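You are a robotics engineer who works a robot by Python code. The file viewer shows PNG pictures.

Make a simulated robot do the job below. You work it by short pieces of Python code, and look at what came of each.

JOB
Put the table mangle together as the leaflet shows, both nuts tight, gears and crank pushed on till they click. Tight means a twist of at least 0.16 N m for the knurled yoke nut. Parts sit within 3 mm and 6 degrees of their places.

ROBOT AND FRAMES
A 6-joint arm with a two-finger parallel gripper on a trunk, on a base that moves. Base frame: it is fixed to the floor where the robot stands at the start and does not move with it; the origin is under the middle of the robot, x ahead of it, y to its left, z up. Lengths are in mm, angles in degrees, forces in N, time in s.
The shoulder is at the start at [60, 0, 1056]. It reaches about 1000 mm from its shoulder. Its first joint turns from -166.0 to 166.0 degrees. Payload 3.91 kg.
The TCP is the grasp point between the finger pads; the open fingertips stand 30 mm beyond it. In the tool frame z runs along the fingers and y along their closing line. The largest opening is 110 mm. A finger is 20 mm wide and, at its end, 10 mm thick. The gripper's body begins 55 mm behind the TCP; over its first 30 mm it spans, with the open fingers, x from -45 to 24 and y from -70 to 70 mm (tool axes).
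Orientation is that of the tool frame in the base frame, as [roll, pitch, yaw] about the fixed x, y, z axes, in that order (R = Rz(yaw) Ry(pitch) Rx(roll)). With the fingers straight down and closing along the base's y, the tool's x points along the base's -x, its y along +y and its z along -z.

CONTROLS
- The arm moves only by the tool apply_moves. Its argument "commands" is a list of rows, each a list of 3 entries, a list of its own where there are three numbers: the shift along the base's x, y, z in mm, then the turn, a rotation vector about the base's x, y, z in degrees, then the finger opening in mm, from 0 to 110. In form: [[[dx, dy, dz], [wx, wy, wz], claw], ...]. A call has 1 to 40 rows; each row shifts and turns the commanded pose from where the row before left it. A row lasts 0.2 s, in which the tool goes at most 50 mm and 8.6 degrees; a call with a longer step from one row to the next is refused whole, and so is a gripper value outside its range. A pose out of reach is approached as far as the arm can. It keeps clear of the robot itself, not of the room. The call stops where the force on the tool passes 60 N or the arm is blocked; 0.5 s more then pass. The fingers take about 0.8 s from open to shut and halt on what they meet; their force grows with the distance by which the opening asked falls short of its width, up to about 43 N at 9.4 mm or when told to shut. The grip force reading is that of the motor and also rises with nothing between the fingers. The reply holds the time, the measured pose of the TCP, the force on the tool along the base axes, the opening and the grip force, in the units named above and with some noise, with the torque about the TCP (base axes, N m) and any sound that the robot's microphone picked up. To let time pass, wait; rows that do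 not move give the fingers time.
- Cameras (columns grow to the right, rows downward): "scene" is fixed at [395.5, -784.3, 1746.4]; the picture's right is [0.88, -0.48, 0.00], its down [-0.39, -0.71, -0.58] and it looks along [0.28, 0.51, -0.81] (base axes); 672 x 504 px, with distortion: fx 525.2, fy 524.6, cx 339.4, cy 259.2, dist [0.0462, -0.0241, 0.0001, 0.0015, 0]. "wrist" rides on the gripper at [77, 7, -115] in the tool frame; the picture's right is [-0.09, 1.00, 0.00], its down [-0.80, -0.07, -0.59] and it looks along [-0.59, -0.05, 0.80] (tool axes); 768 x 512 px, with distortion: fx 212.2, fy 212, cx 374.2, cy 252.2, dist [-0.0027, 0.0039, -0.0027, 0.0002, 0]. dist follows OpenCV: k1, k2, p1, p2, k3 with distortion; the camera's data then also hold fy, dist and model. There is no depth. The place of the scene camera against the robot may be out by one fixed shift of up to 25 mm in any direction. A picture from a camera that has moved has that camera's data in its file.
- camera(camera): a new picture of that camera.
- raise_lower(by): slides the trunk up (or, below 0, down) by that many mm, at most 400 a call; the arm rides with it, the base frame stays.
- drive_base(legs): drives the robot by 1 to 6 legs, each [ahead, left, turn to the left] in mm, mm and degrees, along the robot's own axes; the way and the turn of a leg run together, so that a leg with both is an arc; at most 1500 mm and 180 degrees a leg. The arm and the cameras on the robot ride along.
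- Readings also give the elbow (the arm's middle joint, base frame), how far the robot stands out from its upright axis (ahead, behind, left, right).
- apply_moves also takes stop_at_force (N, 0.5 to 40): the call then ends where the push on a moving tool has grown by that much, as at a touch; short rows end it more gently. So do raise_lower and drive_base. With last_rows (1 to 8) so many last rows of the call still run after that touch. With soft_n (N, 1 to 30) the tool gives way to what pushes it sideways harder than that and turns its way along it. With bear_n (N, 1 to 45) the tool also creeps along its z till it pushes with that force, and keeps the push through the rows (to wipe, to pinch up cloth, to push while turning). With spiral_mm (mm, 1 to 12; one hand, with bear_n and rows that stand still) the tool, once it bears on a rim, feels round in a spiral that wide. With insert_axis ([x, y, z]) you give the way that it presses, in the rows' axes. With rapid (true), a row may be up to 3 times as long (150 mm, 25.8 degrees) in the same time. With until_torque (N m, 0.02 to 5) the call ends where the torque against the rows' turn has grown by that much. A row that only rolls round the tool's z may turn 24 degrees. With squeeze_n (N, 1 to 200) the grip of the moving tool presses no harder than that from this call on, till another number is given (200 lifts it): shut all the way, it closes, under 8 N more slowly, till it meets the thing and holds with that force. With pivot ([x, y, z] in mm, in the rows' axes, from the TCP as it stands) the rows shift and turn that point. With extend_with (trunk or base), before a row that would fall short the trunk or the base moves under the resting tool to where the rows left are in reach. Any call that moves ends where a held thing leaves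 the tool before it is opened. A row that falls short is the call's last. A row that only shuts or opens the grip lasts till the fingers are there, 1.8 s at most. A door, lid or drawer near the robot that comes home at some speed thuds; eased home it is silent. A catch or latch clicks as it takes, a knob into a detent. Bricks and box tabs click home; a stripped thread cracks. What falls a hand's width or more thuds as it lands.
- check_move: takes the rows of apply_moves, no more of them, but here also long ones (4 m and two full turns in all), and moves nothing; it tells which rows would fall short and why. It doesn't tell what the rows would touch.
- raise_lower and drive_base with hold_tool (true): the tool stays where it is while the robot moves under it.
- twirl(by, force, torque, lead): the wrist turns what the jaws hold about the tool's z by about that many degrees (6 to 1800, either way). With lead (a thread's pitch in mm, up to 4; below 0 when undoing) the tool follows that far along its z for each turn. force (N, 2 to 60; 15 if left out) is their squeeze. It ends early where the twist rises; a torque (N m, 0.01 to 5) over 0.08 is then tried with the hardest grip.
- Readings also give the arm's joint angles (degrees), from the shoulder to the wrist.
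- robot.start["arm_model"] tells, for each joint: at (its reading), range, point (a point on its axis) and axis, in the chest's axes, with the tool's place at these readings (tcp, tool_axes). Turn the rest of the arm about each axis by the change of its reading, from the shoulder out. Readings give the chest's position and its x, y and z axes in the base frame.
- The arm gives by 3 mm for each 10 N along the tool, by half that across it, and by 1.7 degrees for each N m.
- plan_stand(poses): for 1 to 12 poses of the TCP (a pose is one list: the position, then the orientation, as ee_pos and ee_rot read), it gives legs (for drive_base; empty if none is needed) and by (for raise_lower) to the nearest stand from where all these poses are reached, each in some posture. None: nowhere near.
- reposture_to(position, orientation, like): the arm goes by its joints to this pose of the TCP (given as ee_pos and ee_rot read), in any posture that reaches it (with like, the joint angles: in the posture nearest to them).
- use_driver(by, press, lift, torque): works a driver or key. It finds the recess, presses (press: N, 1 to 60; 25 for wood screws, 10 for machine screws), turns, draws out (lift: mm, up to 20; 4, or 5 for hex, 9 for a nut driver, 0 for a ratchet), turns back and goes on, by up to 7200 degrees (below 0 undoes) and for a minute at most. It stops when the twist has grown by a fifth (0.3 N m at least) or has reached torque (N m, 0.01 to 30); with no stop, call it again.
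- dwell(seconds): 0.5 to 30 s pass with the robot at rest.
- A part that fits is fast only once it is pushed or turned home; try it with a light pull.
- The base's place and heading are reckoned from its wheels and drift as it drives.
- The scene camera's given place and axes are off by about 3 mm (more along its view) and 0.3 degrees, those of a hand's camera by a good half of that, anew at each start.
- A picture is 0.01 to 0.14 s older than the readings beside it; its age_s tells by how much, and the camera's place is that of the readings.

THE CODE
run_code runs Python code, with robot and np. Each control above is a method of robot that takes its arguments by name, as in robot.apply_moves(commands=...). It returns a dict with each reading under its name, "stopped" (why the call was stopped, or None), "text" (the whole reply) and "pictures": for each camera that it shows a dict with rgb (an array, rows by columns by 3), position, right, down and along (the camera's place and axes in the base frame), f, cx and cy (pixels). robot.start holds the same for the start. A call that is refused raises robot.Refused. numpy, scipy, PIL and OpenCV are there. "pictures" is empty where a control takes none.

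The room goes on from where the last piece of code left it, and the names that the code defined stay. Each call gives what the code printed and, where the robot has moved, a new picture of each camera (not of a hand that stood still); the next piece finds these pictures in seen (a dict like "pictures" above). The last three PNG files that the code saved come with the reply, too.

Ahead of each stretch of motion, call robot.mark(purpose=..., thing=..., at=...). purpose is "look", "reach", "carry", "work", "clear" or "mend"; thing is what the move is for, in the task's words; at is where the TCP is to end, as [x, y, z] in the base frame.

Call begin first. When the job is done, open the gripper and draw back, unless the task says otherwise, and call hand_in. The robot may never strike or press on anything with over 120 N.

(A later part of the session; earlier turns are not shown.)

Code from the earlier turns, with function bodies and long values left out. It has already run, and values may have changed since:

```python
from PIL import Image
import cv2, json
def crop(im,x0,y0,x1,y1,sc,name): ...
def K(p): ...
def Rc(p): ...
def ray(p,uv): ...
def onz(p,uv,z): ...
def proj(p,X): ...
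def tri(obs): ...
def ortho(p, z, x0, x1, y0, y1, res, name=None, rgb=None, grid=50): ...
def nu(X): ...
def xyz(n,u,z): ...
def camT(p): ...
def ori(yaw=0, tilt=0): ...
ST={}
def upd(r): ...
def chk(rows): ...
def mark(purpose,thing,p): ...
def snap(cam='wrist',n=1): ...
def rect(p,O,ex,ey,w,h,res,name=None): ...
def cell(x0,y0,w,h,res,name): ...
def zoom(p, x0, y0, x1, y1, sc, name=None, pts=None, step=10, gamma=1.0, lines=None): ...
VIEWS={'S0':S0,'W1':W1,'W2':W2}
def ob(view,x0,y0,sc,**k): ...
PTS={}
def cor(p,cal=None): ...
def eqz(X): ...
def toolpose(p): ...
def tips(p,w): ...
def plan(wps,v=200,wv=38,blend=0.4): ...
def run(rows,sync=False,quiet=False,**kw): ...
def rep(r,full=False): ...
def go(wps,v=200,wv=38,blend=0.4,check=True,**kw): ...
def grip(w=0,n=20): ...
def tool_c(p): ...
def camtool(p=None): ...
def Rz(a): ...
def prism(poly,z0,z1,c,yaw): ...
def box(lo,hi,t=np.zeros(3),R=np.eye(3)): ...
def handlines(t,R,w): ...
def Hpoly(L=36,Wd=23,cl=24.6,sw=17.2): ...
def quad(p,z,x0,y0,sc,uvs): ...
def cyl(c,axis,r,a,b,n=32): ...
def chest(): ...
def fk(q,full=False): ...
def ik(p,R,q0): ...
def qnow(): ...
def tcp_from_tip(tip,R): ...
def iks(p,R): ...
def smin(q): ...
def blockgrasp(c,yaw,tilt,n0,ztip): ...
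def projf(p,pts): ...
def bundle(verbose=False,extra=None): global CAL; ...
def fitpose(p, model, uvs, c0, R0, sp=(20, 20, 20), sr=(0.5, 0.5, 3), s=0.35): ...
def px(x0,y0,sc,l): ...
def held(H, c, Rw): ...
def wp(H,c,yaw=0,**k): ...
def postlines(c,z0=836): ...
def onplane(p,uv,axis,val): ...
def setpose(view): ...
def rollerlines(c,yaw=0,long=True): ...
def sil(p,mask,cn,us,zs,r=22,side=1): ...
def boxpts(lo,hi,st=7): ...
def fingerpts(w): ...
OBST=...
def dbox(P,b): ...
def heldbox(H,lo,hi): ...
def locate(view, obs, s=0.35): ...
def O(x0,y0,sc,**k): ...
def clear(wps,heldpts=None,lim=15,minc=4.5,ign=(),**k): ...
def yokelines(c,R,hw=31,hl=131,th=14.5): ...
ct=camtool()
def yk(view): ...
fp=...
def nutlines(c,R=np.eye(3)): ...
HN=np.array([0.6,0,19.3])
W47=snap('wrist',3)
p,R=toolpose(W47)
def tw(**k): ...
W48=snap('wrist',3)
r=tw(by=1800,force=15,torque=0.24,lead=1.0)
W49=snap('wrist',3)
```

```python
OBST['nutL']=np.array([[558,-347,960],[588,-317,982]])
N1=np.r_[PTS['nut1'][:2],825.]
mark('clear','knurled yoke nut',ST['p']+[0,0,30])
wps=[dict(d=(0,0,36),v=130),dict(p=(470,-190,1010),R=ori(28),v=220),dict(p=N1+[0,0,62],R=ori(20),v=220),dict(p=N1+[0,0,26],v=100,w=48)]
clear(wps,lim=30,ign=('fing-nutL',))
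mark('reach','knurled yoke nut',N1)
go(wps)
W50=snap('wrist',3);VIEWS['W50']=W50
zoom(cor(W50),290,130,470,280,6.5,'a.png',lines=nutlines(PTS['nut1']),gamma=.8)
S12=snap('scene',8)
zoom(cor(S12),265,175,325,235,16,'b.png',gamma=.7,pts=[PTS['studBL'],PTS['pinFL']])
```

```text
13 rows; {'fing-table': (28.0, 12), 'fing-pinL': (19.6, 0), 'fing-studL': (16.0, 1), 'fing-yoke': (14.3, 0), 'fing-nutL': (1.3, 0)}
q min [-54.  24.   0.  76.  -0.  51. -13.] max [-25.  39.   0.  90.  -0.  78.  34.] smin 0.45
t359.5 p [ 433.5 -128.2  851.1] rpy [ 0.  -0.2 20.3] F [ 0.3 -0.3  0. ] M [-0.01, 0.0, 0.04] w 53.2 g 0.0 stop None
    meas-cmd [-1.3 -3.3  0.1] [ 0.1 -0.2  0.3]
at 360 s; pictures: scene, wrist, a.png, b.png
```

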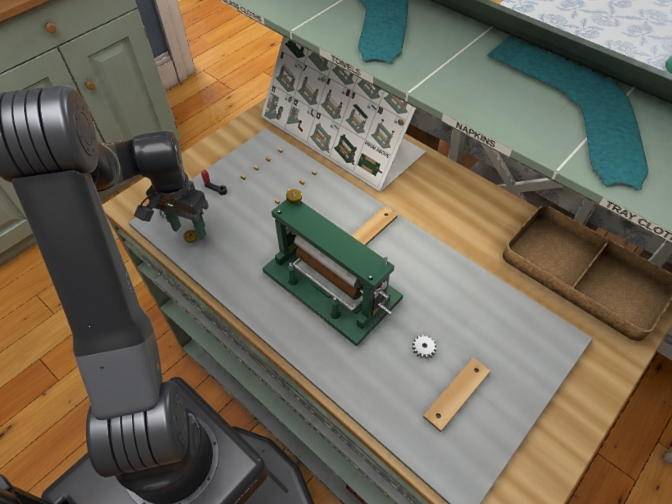

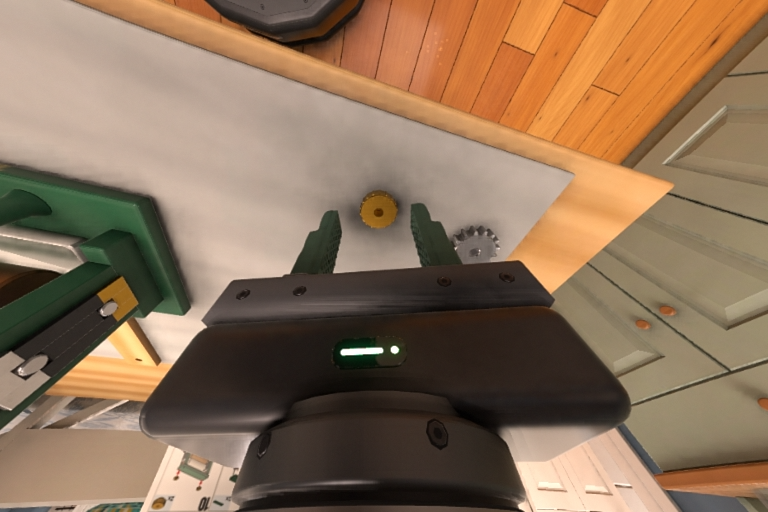

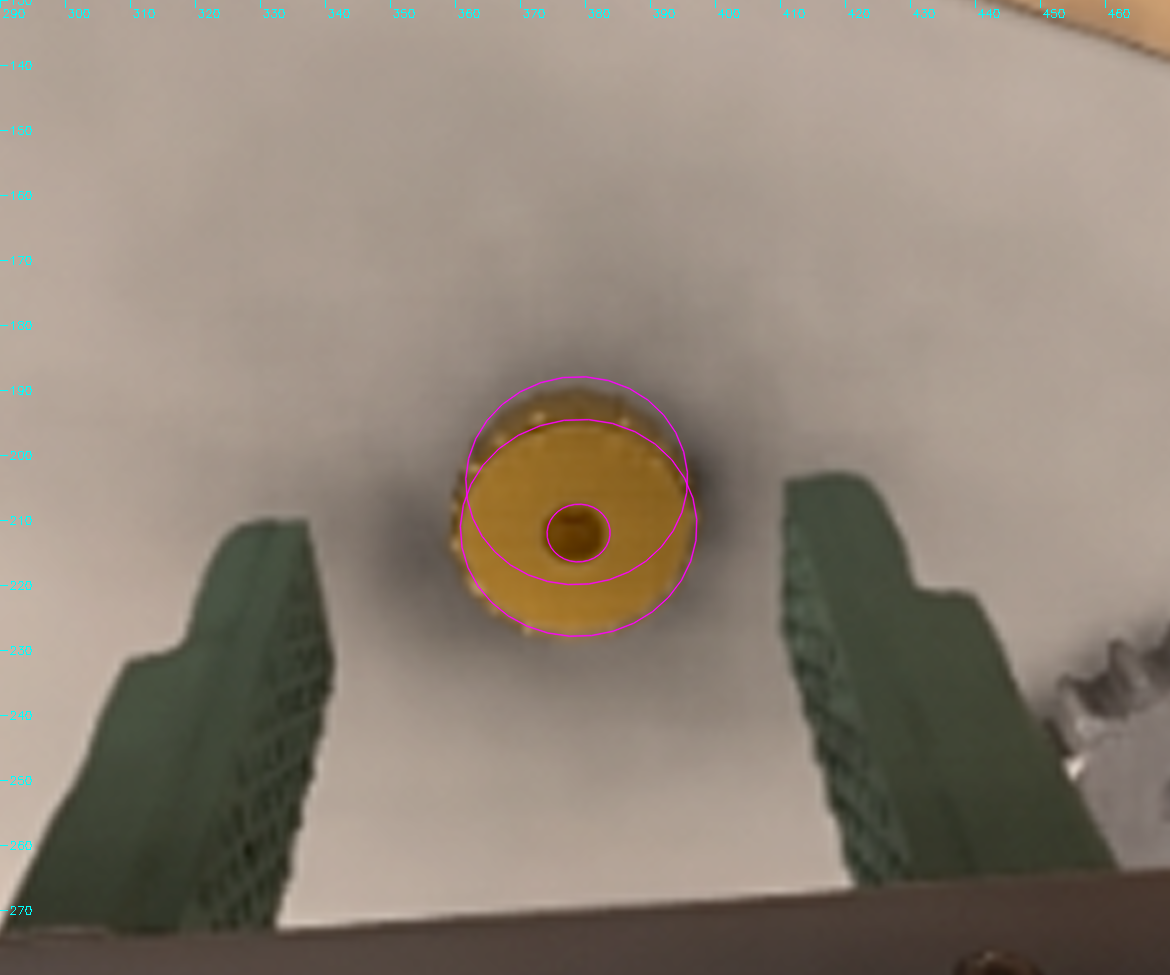

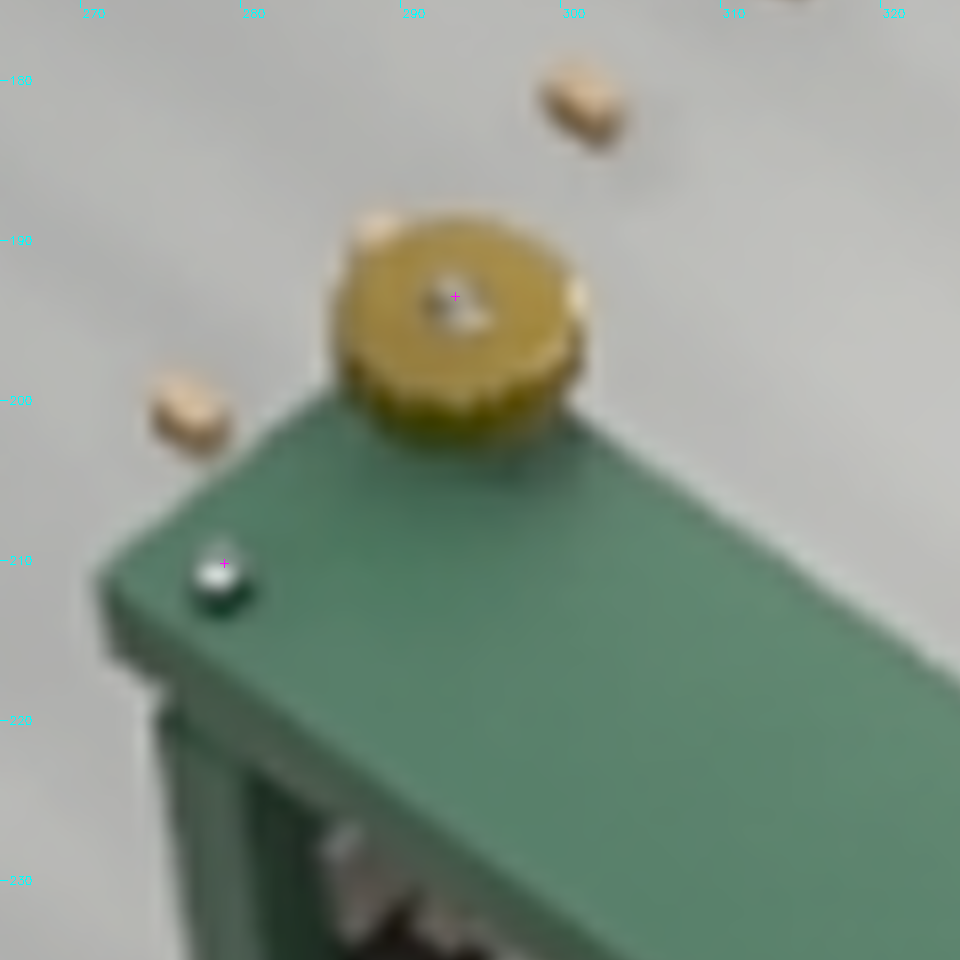

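```python
zoom(cor(W50),0,230,190,440,5.5,'a.png',gamma=.7,step=20)
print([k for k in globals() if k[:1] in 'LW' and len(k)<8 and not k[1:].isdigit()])
P=np.array([870,-200,900.])
o=[]
for v,p in list(VIEWS.items()):
    if v[0]!='W': continue
    q=cor(p);uv=projf(q,[P])[0];d=P-q['position']
    if 0<uv[0]<768 and 0<uv[1]<512 and d@q['along']>0: o.append((round(float(np.linalg.norm(d))),v,np.round(uv).tolist()))
print(sorted(o))
```

```text
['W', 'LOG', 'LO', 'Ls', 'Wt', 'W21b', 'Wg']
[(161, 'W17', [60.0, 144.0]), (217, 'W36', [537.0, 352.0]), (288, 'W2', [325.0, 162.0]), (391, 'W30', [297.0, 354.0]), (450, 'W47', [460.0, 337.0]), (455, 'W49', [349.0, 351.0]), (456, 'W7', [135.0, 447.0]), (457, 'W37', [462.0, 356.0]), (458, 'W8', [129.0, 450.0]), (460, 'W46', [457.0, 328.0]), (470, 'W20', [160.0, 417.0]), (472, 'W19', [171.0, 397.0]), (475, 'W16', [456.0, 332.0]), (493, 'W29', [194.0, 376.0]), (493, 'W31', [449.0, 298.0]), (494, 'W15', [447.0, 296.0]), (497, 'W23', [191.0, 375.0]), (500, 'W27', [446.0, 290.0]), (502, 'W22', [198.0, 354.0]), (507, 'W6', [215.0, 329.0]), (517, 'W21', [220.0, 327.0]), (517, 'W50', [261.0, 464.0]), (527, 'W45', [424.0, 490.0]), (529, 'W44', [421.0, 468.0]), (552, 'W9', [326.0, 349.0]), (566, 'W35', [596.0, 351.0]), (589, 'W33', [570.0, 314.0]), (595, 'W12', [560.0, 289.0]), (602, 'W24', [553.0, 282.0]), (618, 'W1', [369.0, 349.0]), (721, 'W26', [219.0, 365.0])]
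at 360 s; pictures: a.png
```

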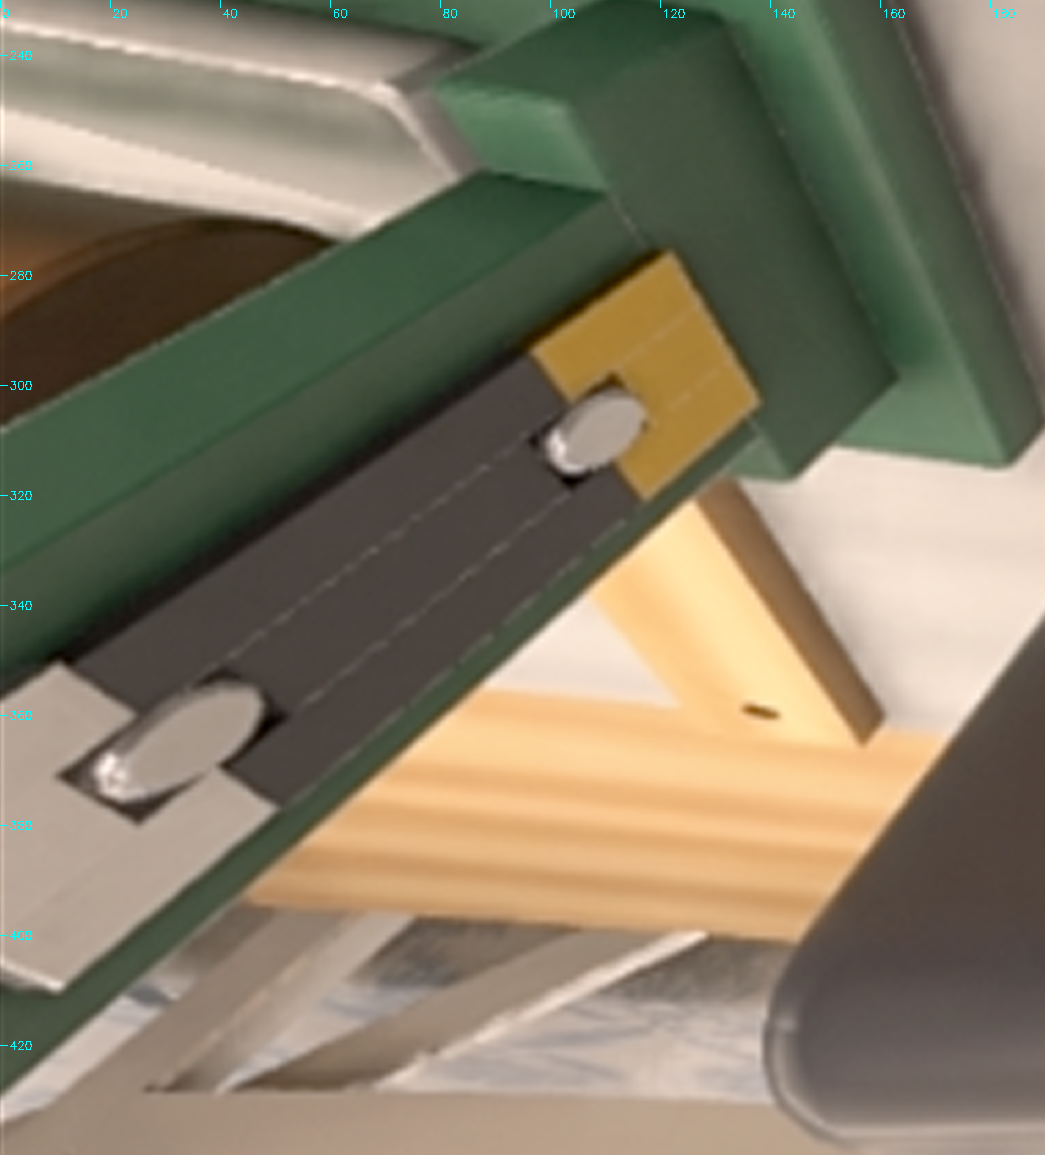

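```python
p=VIEWS['W2'];im=p['rgb'][::-1,::-1]
Image.fromarray(cv2.resize(im,None,fx=1.7,fy=1.7,interpolation=cv2.INTER_CUBIC)).save('a.png')
p=VIEWS['W17'];im=p['rgb']
Image.fromarray(cv2.resize(im,None,fx=1.7,fy=1.7,interpolation=cv2.INTER_CUBIC)).save('b.png')
```

```text
at 360 s; pictures: a.png, b.png
```

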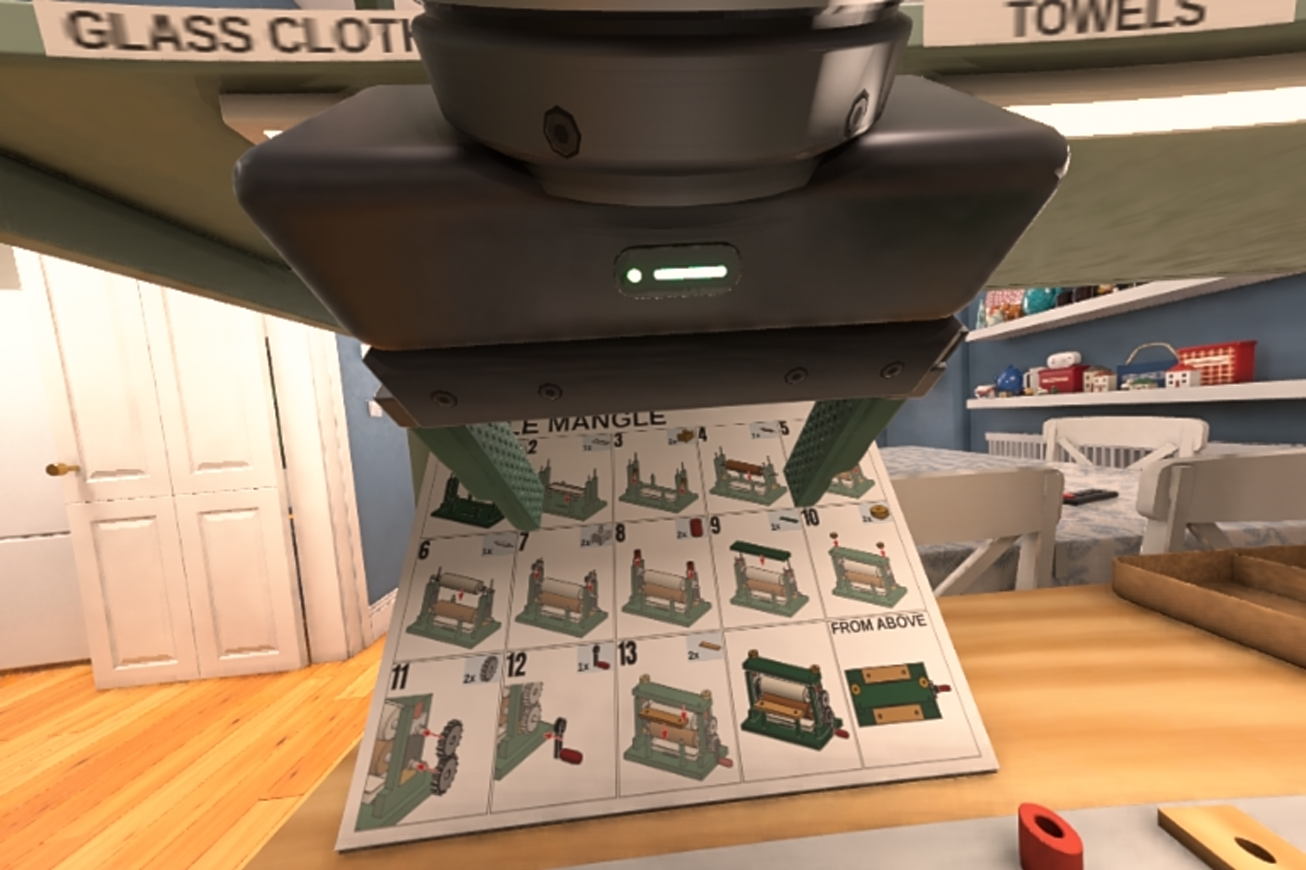

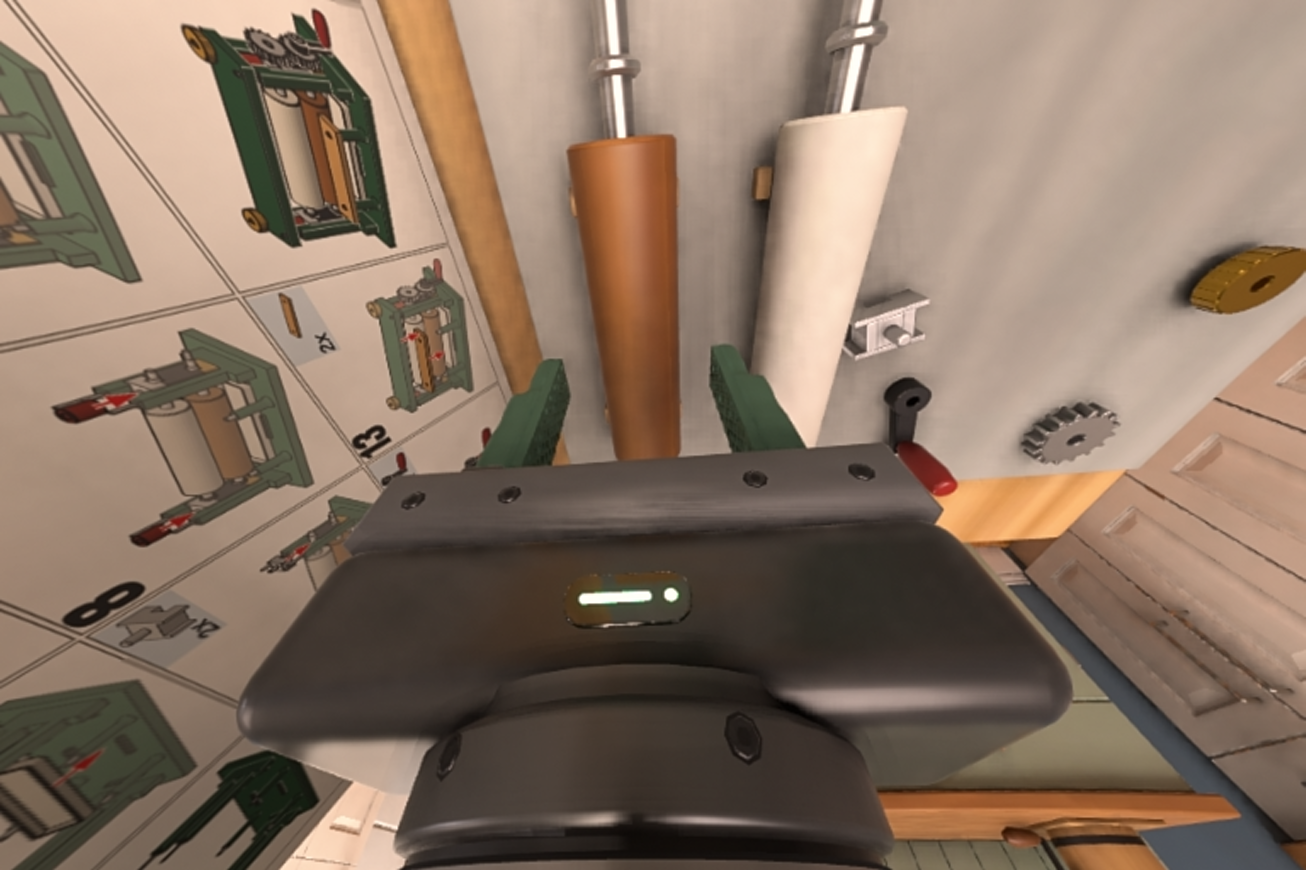

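```python
p,R=toolpose(W50);d=N1+[0,-0.3,1.5]-p;print(d)
go([dict(d=d*[.8,.8,1],w=43)],v=60,blend=.2)
grip(0,30)
W51=snap('wrist',3);VIEWS['W51']=W51
p,R=toolpose(W51);print(p,R.T@(PTS['nut1']-p))
zoom(ct|{'rgb':W51['rgb']},310,160,440,270,9,'a.png',lines=cyl(HN,(0,0,1),15,0,0)+cyl(HN,(0,0,1),4,0,0),gamma=.8)
```

```text
[  0.5   3.5 -25.4]
t361.5 p [ 434.7 -123.8  823.6] rpy [ 0.  -0.4 20.4] F [ 0.1  0.3 -0.1] M [-0.01, -0.02, 0.01] w 43.0 g 0.0 stop None
    meas-cmd [-0.  -0.5 -2. ] [ 0.1 -0.3  0.3]
t362.9 p [ 433.7 -124.   825.6] rpy [-0.1 -0.2 20.3] F [-1.3  0.5  2.3] M [0.07, -0.0, 0.01] w 28.2 g 27.9 stop None
    mean force: [-0.36, 0.18, 0.41]
    meas-cmd [-1.  -0.5  0.7] [-0.1 -0.   0.1]
[ 433.9 -122.8  824.4] [-0.  -2.3 16.2]
at 363 s; pictures: scene, wrist, a.png
```

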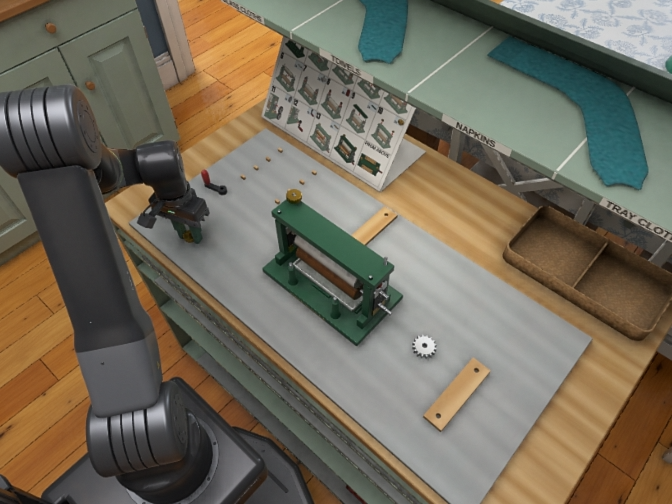

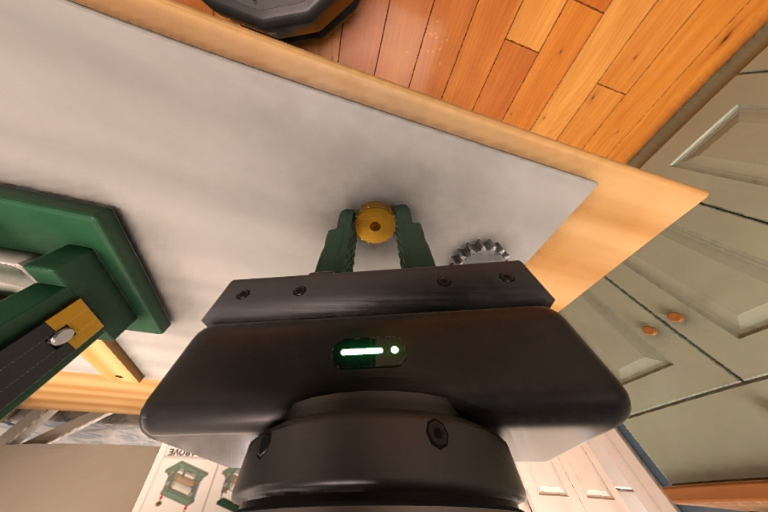

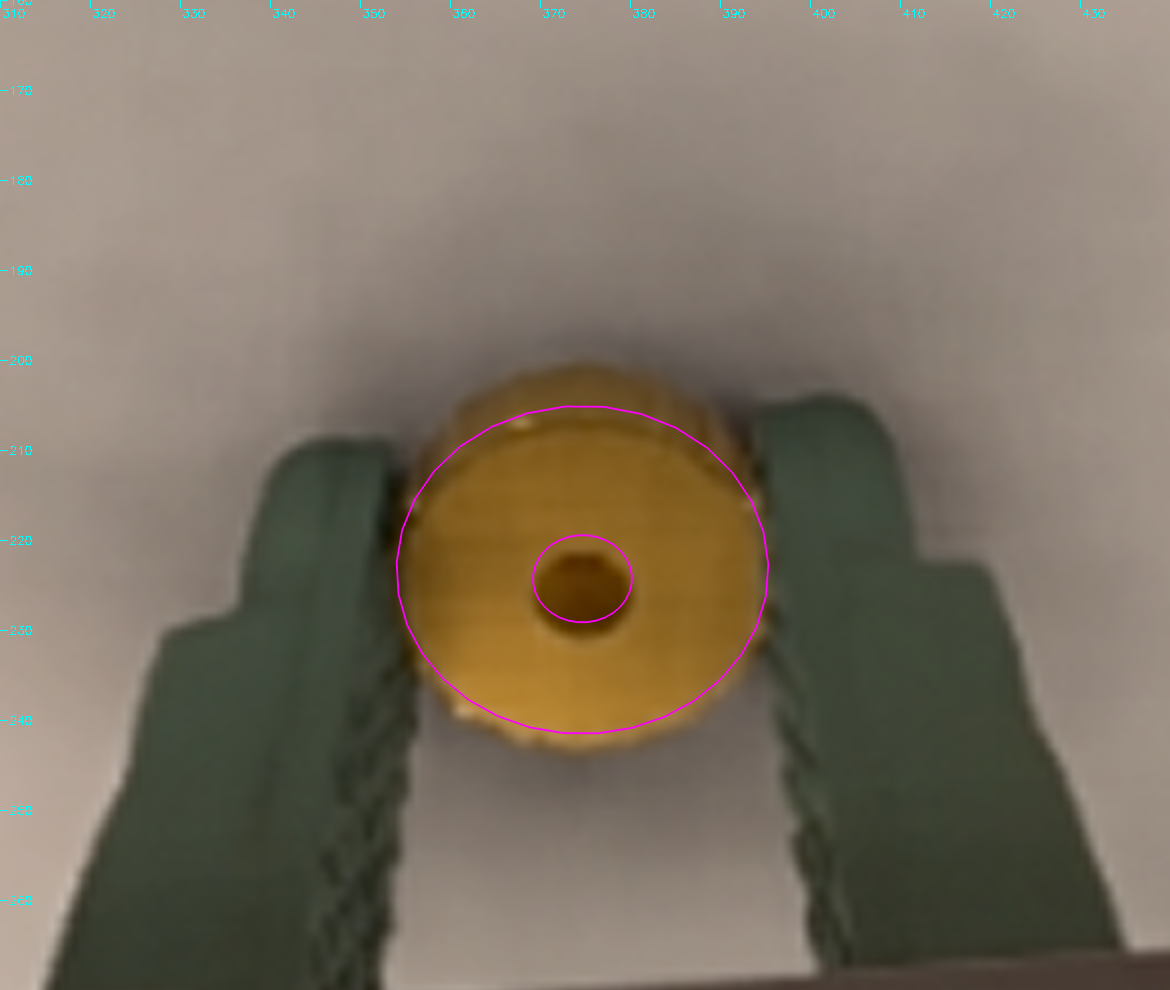

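```python
HN=np.array([0.5,0,16.6]);NP=HN+boxpts((-15,-15,0),(15,15,17),5)
Rn=ori(15)
T=np.r_[PTS['studBR'][:2],1022.]-Rn.apply([0.5,0,0])
mark('carry','knurled yoke nut',T-[0,0,22])
wps=[dict(d=(0,-10,60),v=150),dict(p=(455,-290,1030),v=250),dict(p=T+[-14,26,20],R=Rn,v=250),dict(p=T,v=80)]
clear(wps,NP,lim=30,ign=('fing-table',))
go(wps)
W52=snap('wrist',3);VIEWS['W52']=W52
p,R=toolpose(W52);print(p,p+R@HN-PTS['studBR'])
zoom(cor(W52),330,50,570,280,5,'a.png',pts=fp,gamma=.8)
zoom(cor(W52),560,170,768,340,5.5,'b.png',pts=fp,gamma=.8)
```

```text
16 rows; {'fing-table': (4.7, 0), 'fing-studR': (14.4, 15), 'held-table': (1.0, 0), 'held-studR': (6.4, 15), 'held-yoke': (27.9, 15)}
q min [-54.  15.   0.  79.  -0.  48. -18.] max [ 3. 41.  0. 93.  0. 77. 34.] smin 0.44
t367.2 p [ 575.1 -562.3 1022.2] rpy [-0.1  0.  14.9] F [-0.3 -0.1 -1.2] M [0.01, -0.0, -0.01] w 28.2 g 27.7 stop None
    meas-cmd [ 2.4 -0.8  0.2] [-0.1 -0.  -0.1]
[ 576.2 -563.2 1022. ] [ 3.5 -1.6 23.5]
at 367 s; pictures: scene, wrist, a.png, b.png
```

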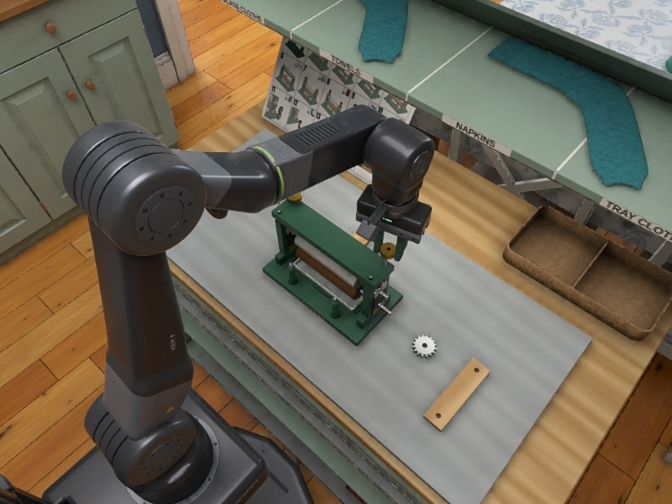

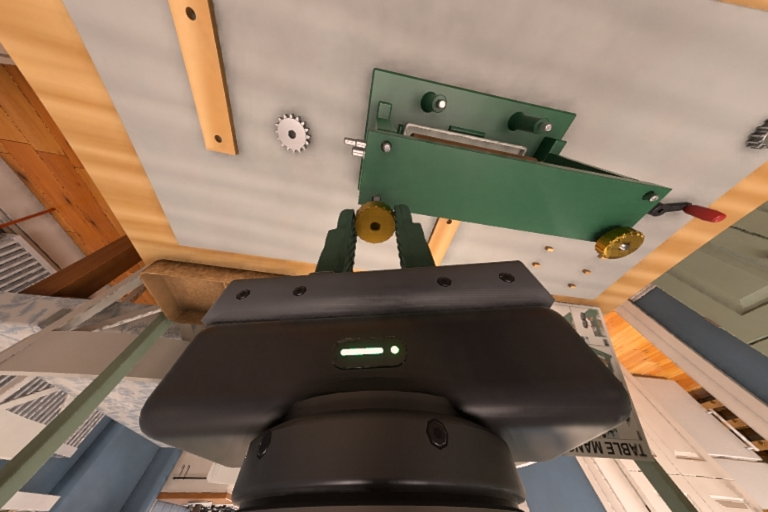

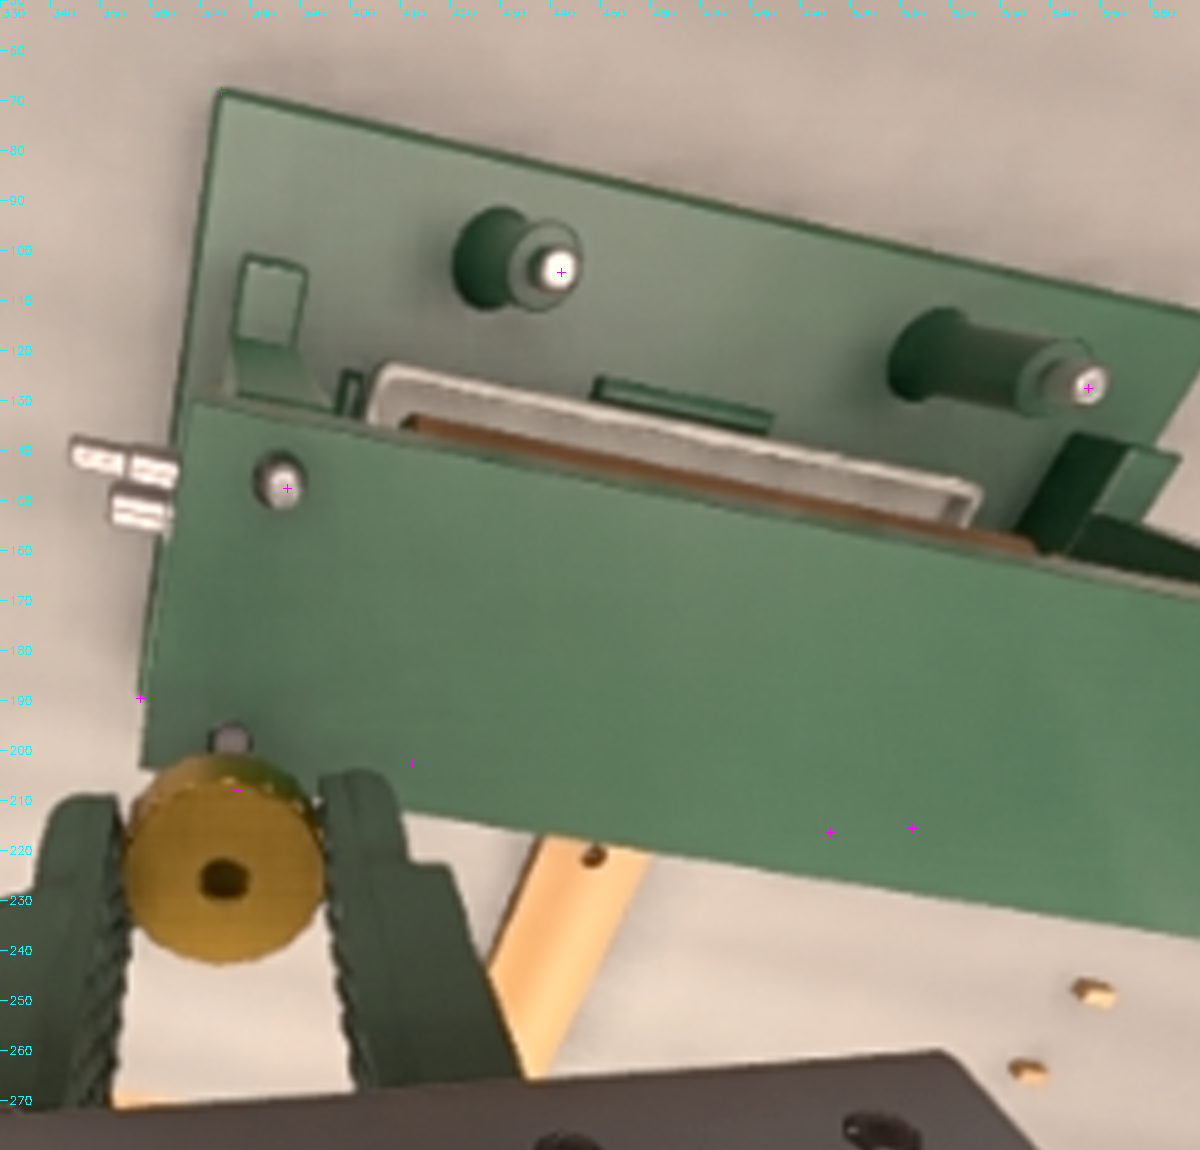

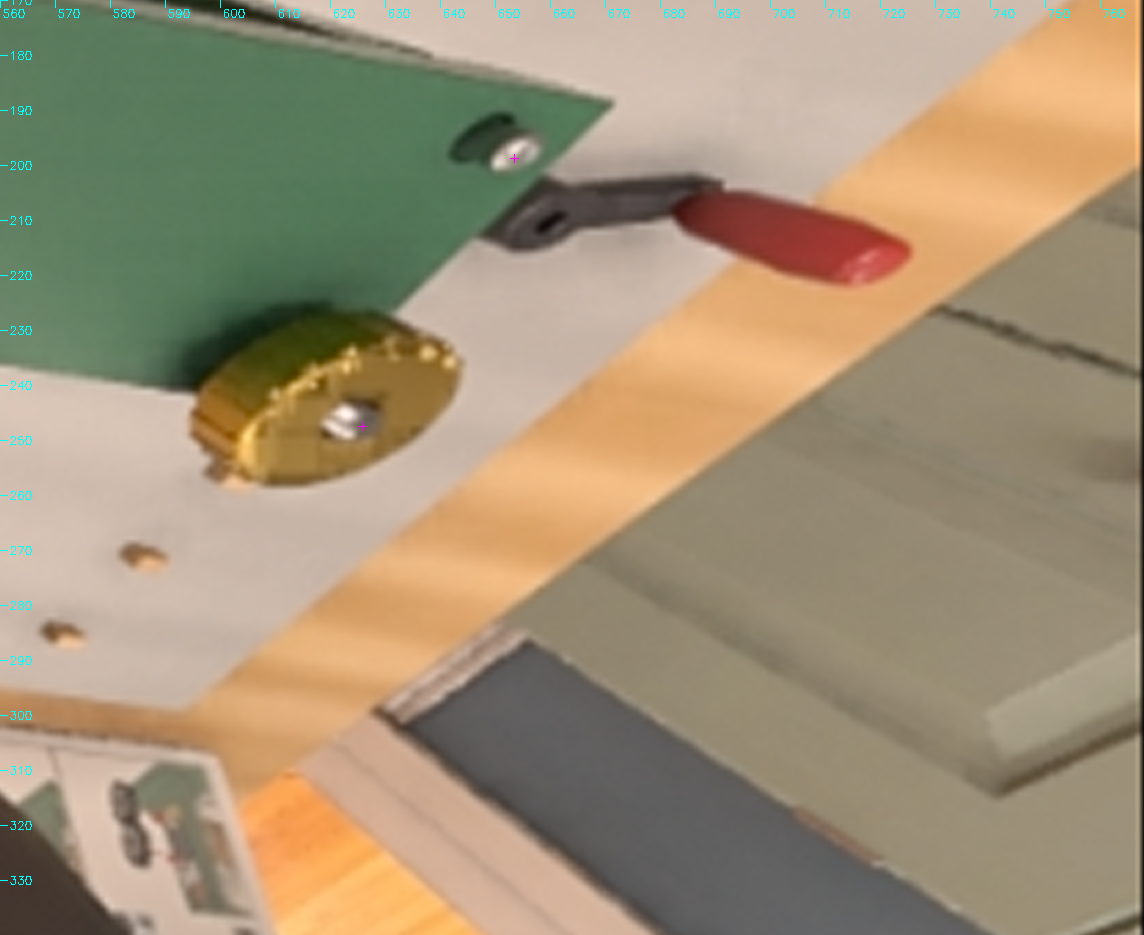

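```python
locate(W52,dict(**O(330,50,5,pinFR=(282,486),pegFR=(559,269),pegFL=(1090,384),baseFR=(222,90),b1F=(593,857)),**O(560,170,5.5,pinFL=(515,153),studBL=(363,422),crank=(549,223))))
p,R=tool_c(W52);e=p+R@HN-PTS['studBR'];print(p,e)
go([dict(d=(-0.85*e[0],-0.85*e[1],-3))],v=20,blend=.2)
W53=snap('wrist',3);VIEWS['W53']=W53
p,R=toolpose(W53);print(p,p+R@HN-PTS['studBR'])
zoom(cor(W53),330,50,570,280,5,'a.png',pts=fp,gamma=.8)
```

```text
dv [0.46, 0.38, -0.02, 0.03, -0.01, 0.03] res [0.6 0.1 0.6 0.5 0.4 0.3 0.3 0.6]
[ 576.6 -562.8 1021.9] [ 3.9 -1.3 23.5]
t368.2 p [ 571.4 -559.4 1017.9] rpy [-0.1  0.  14.9] F [ 0.   0.  -1.2] M [0.02, -0.02, -0.01] w 28.2 g 27.3 stop None
    meas-cmd [ 1.2  1.3 -1.2] [-0.1 -0.  -0.1]
[ 571.1 -559.6 1018.7] [-1.7  2.  20.2]
at 368 s; pictures: scene, wrist, a.png
```

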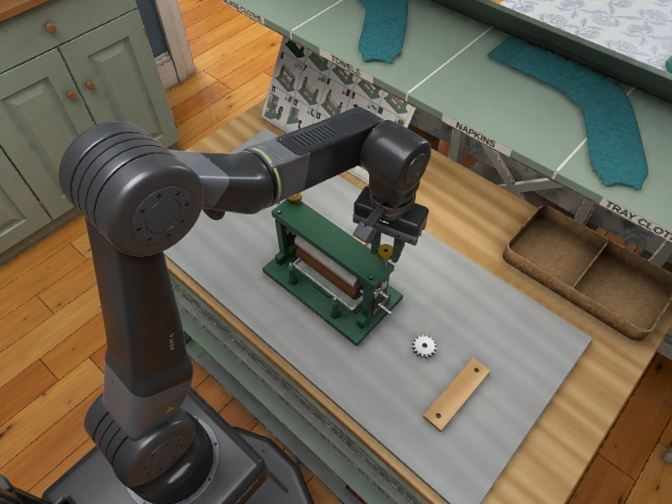

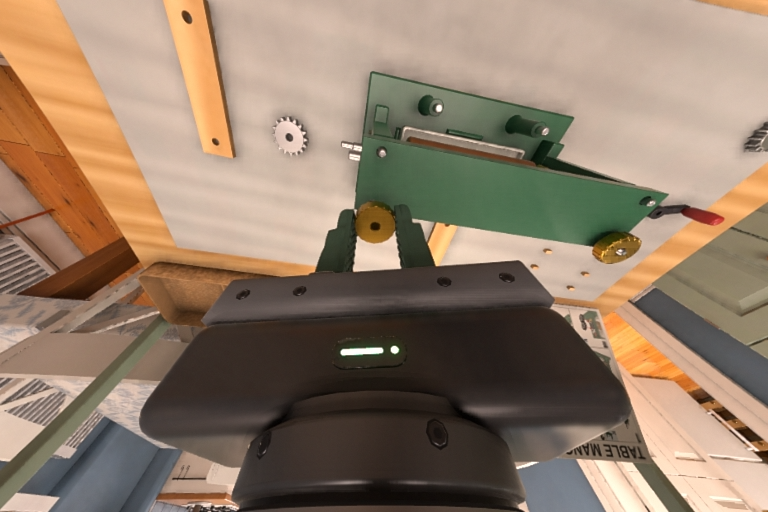

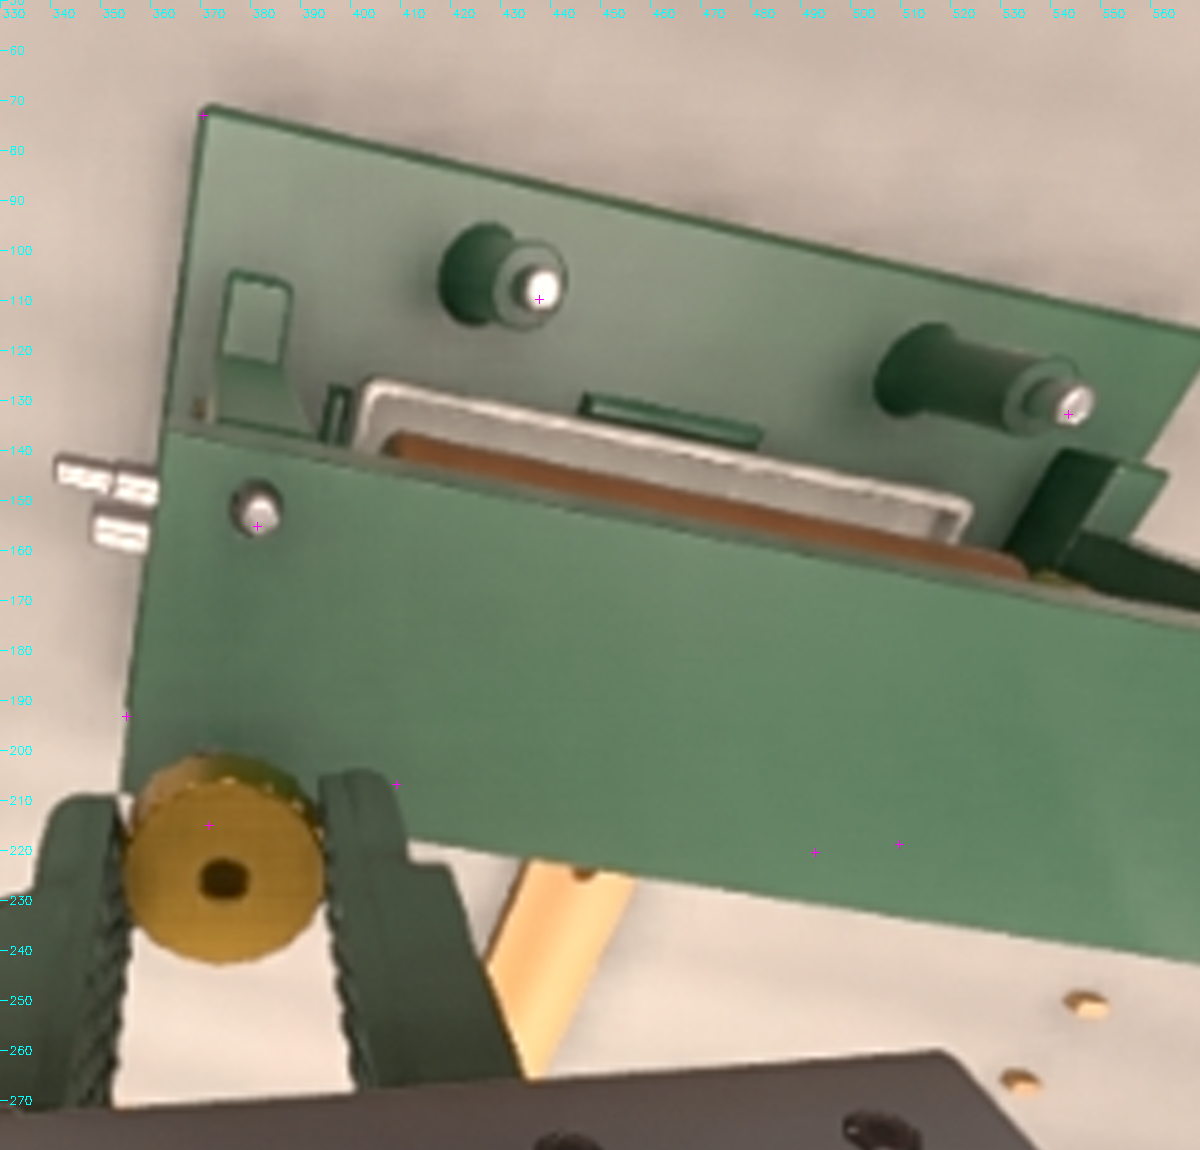

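```python
locate(W53,O(330,50,5,pinFR=(260,512),pegFR=(542,288),pegFL=(1075,404),baseFR=(208,107)))
p,R=tool_c(W53);e=p+R@HN-PTS['studBR'];print(p,e)
go([dict(d=(-0.4*e[0],-0.4*e[1],-2),v=10),dict(d=(0,0,-24),v=12)],blend=.2,stop_at_force=5)
W54=snap('wrist',3);VIEWS['W54']=W54
p,R=toolpose(W54);print(p,p+R@HN-PTS['studBR'])
zoom(cor(W54),330,50,570,280,5,'a.png',pts=fp,gamma=.8)
```

```text
dv [1.51, 0.02, 0.45, -0.03, -0.1, -0.02] res [0.2 0.4 0.1 0.5]
[ 572.7 -559.8 1019.2] [-0.   1.7 20.7]
t370.4 p [ 571.9 -561.1 1006.3] rpy [-0.4 -0.2 15. ] F [ 2.6 -2.4 -2.1] M [-0.1, -0.06, 0.02] w 28.2 g 26.9 stop stopped in row 9: the force on the tool changed by as much as was asked; the commanded pose now lies on the row's line, as far along as the tool got
    stopped in row 9: the force on the tool changed by as much as was asked; the commanded pose now lies on the row's line, as far along as the tool got
    meas-cmd [ 1.2 -0.1 13.6] [-0.3 -0.3  0.1]
[ 571.7 -561.6 1006.5] [-0.9 -0.1  8. ]
at 370 s; pictures: scene, wrist, a.png
```

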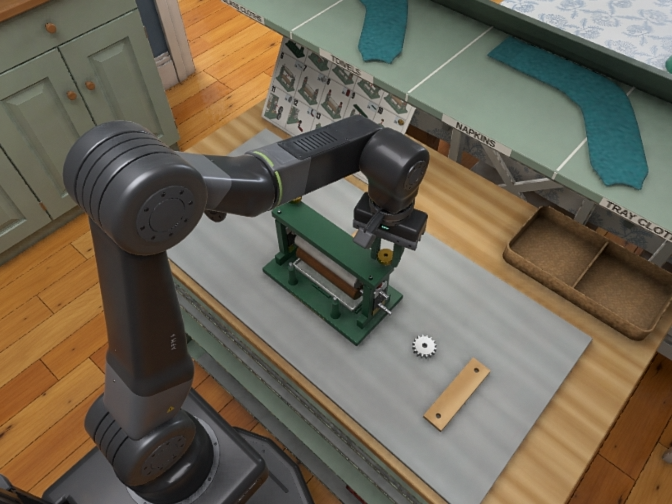

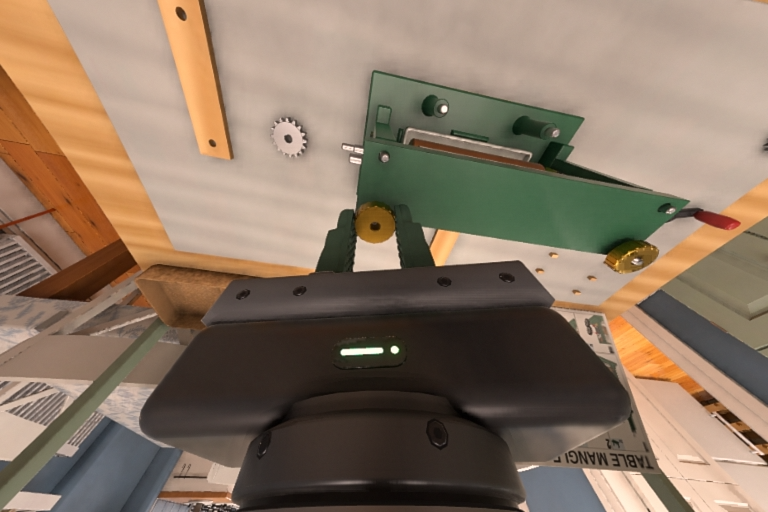

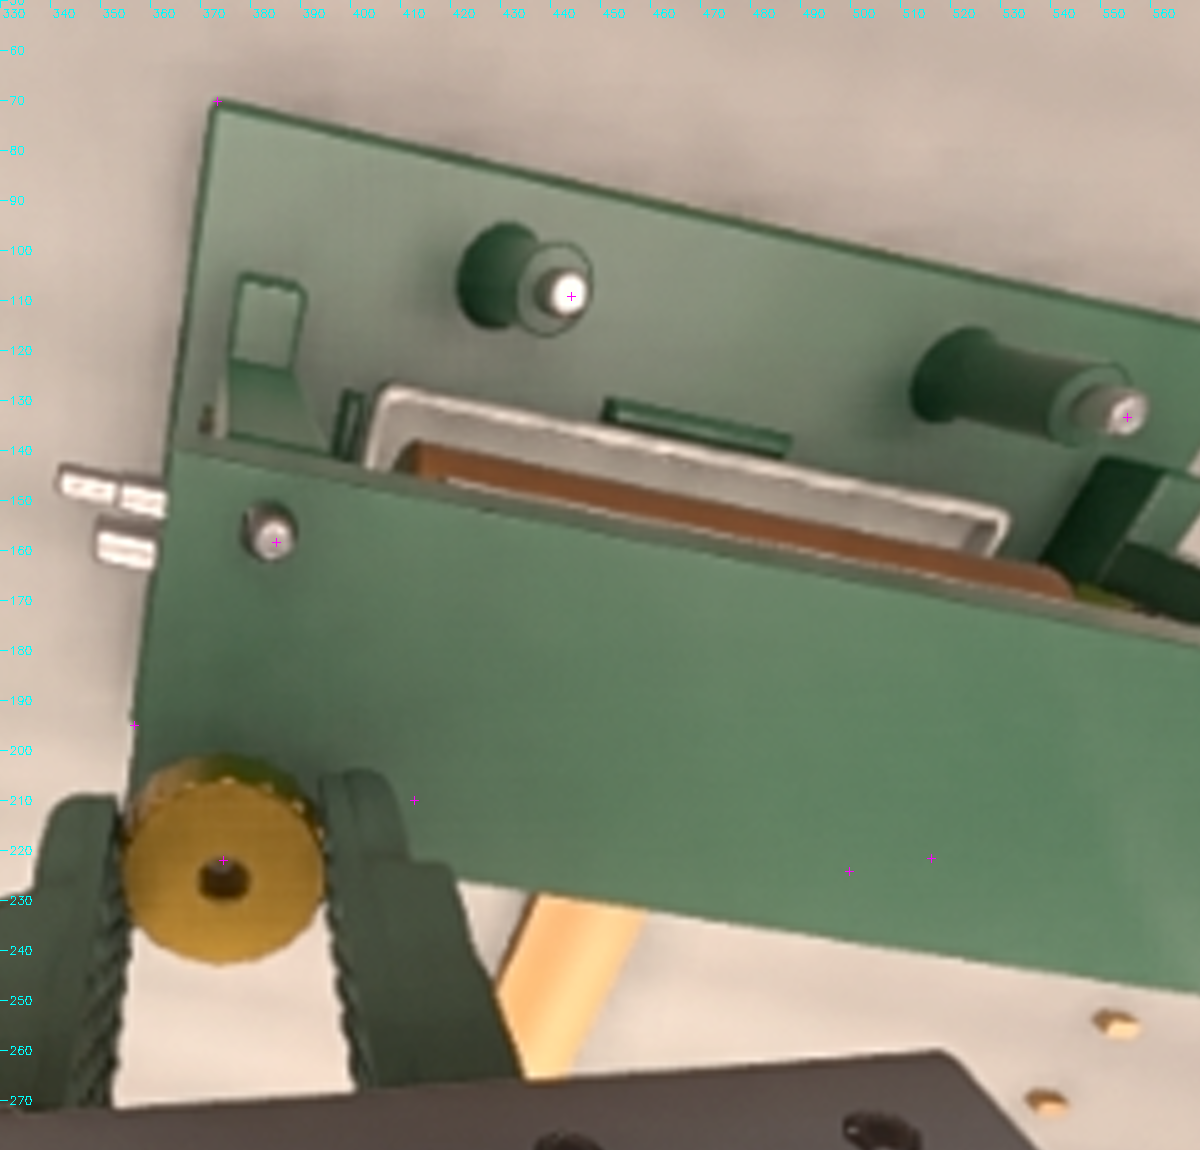

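```python
go([dict(d=(0.4,-0.4,-1),v=6),dict(d=(0,0,-11),v=12)],blend=.2,stop_at_force=6)
W55=snap('wrist',3);VIEWS['W55']=W55
p,R=toolpose(W55);print(p,p+R@HN-PTS['studBR'])
zoom(cor(W55),320,130,450,260,8,'a.png',pts=fp,gamma=.8)
```

```text
t372.1 p [ 572.2 -561.4 1000.7] rpy [ 0.1 -0.3 15. ] F [ 1.8 -0.  -0.9] M [-0.02, -0.03, -0.02] w 28.2 g 27.1 stop stopped in row 6: the force on the tool changed by as much as was asked; the commanded pose now lies on the row's line, as far along as the tool got
    stopped in row 6: the force on the tool changed by as much as was asked; the commanded pose now lies on the row's line, as far along as the tool got
    meas-cmd [-0.1  0.1  6.4] [0.5 0.  0. ]
[ 572.9 -560.8 1000.9] [0.2 0.8 2.5]
at 372 s; pictures: scene, wrist, a.png
```

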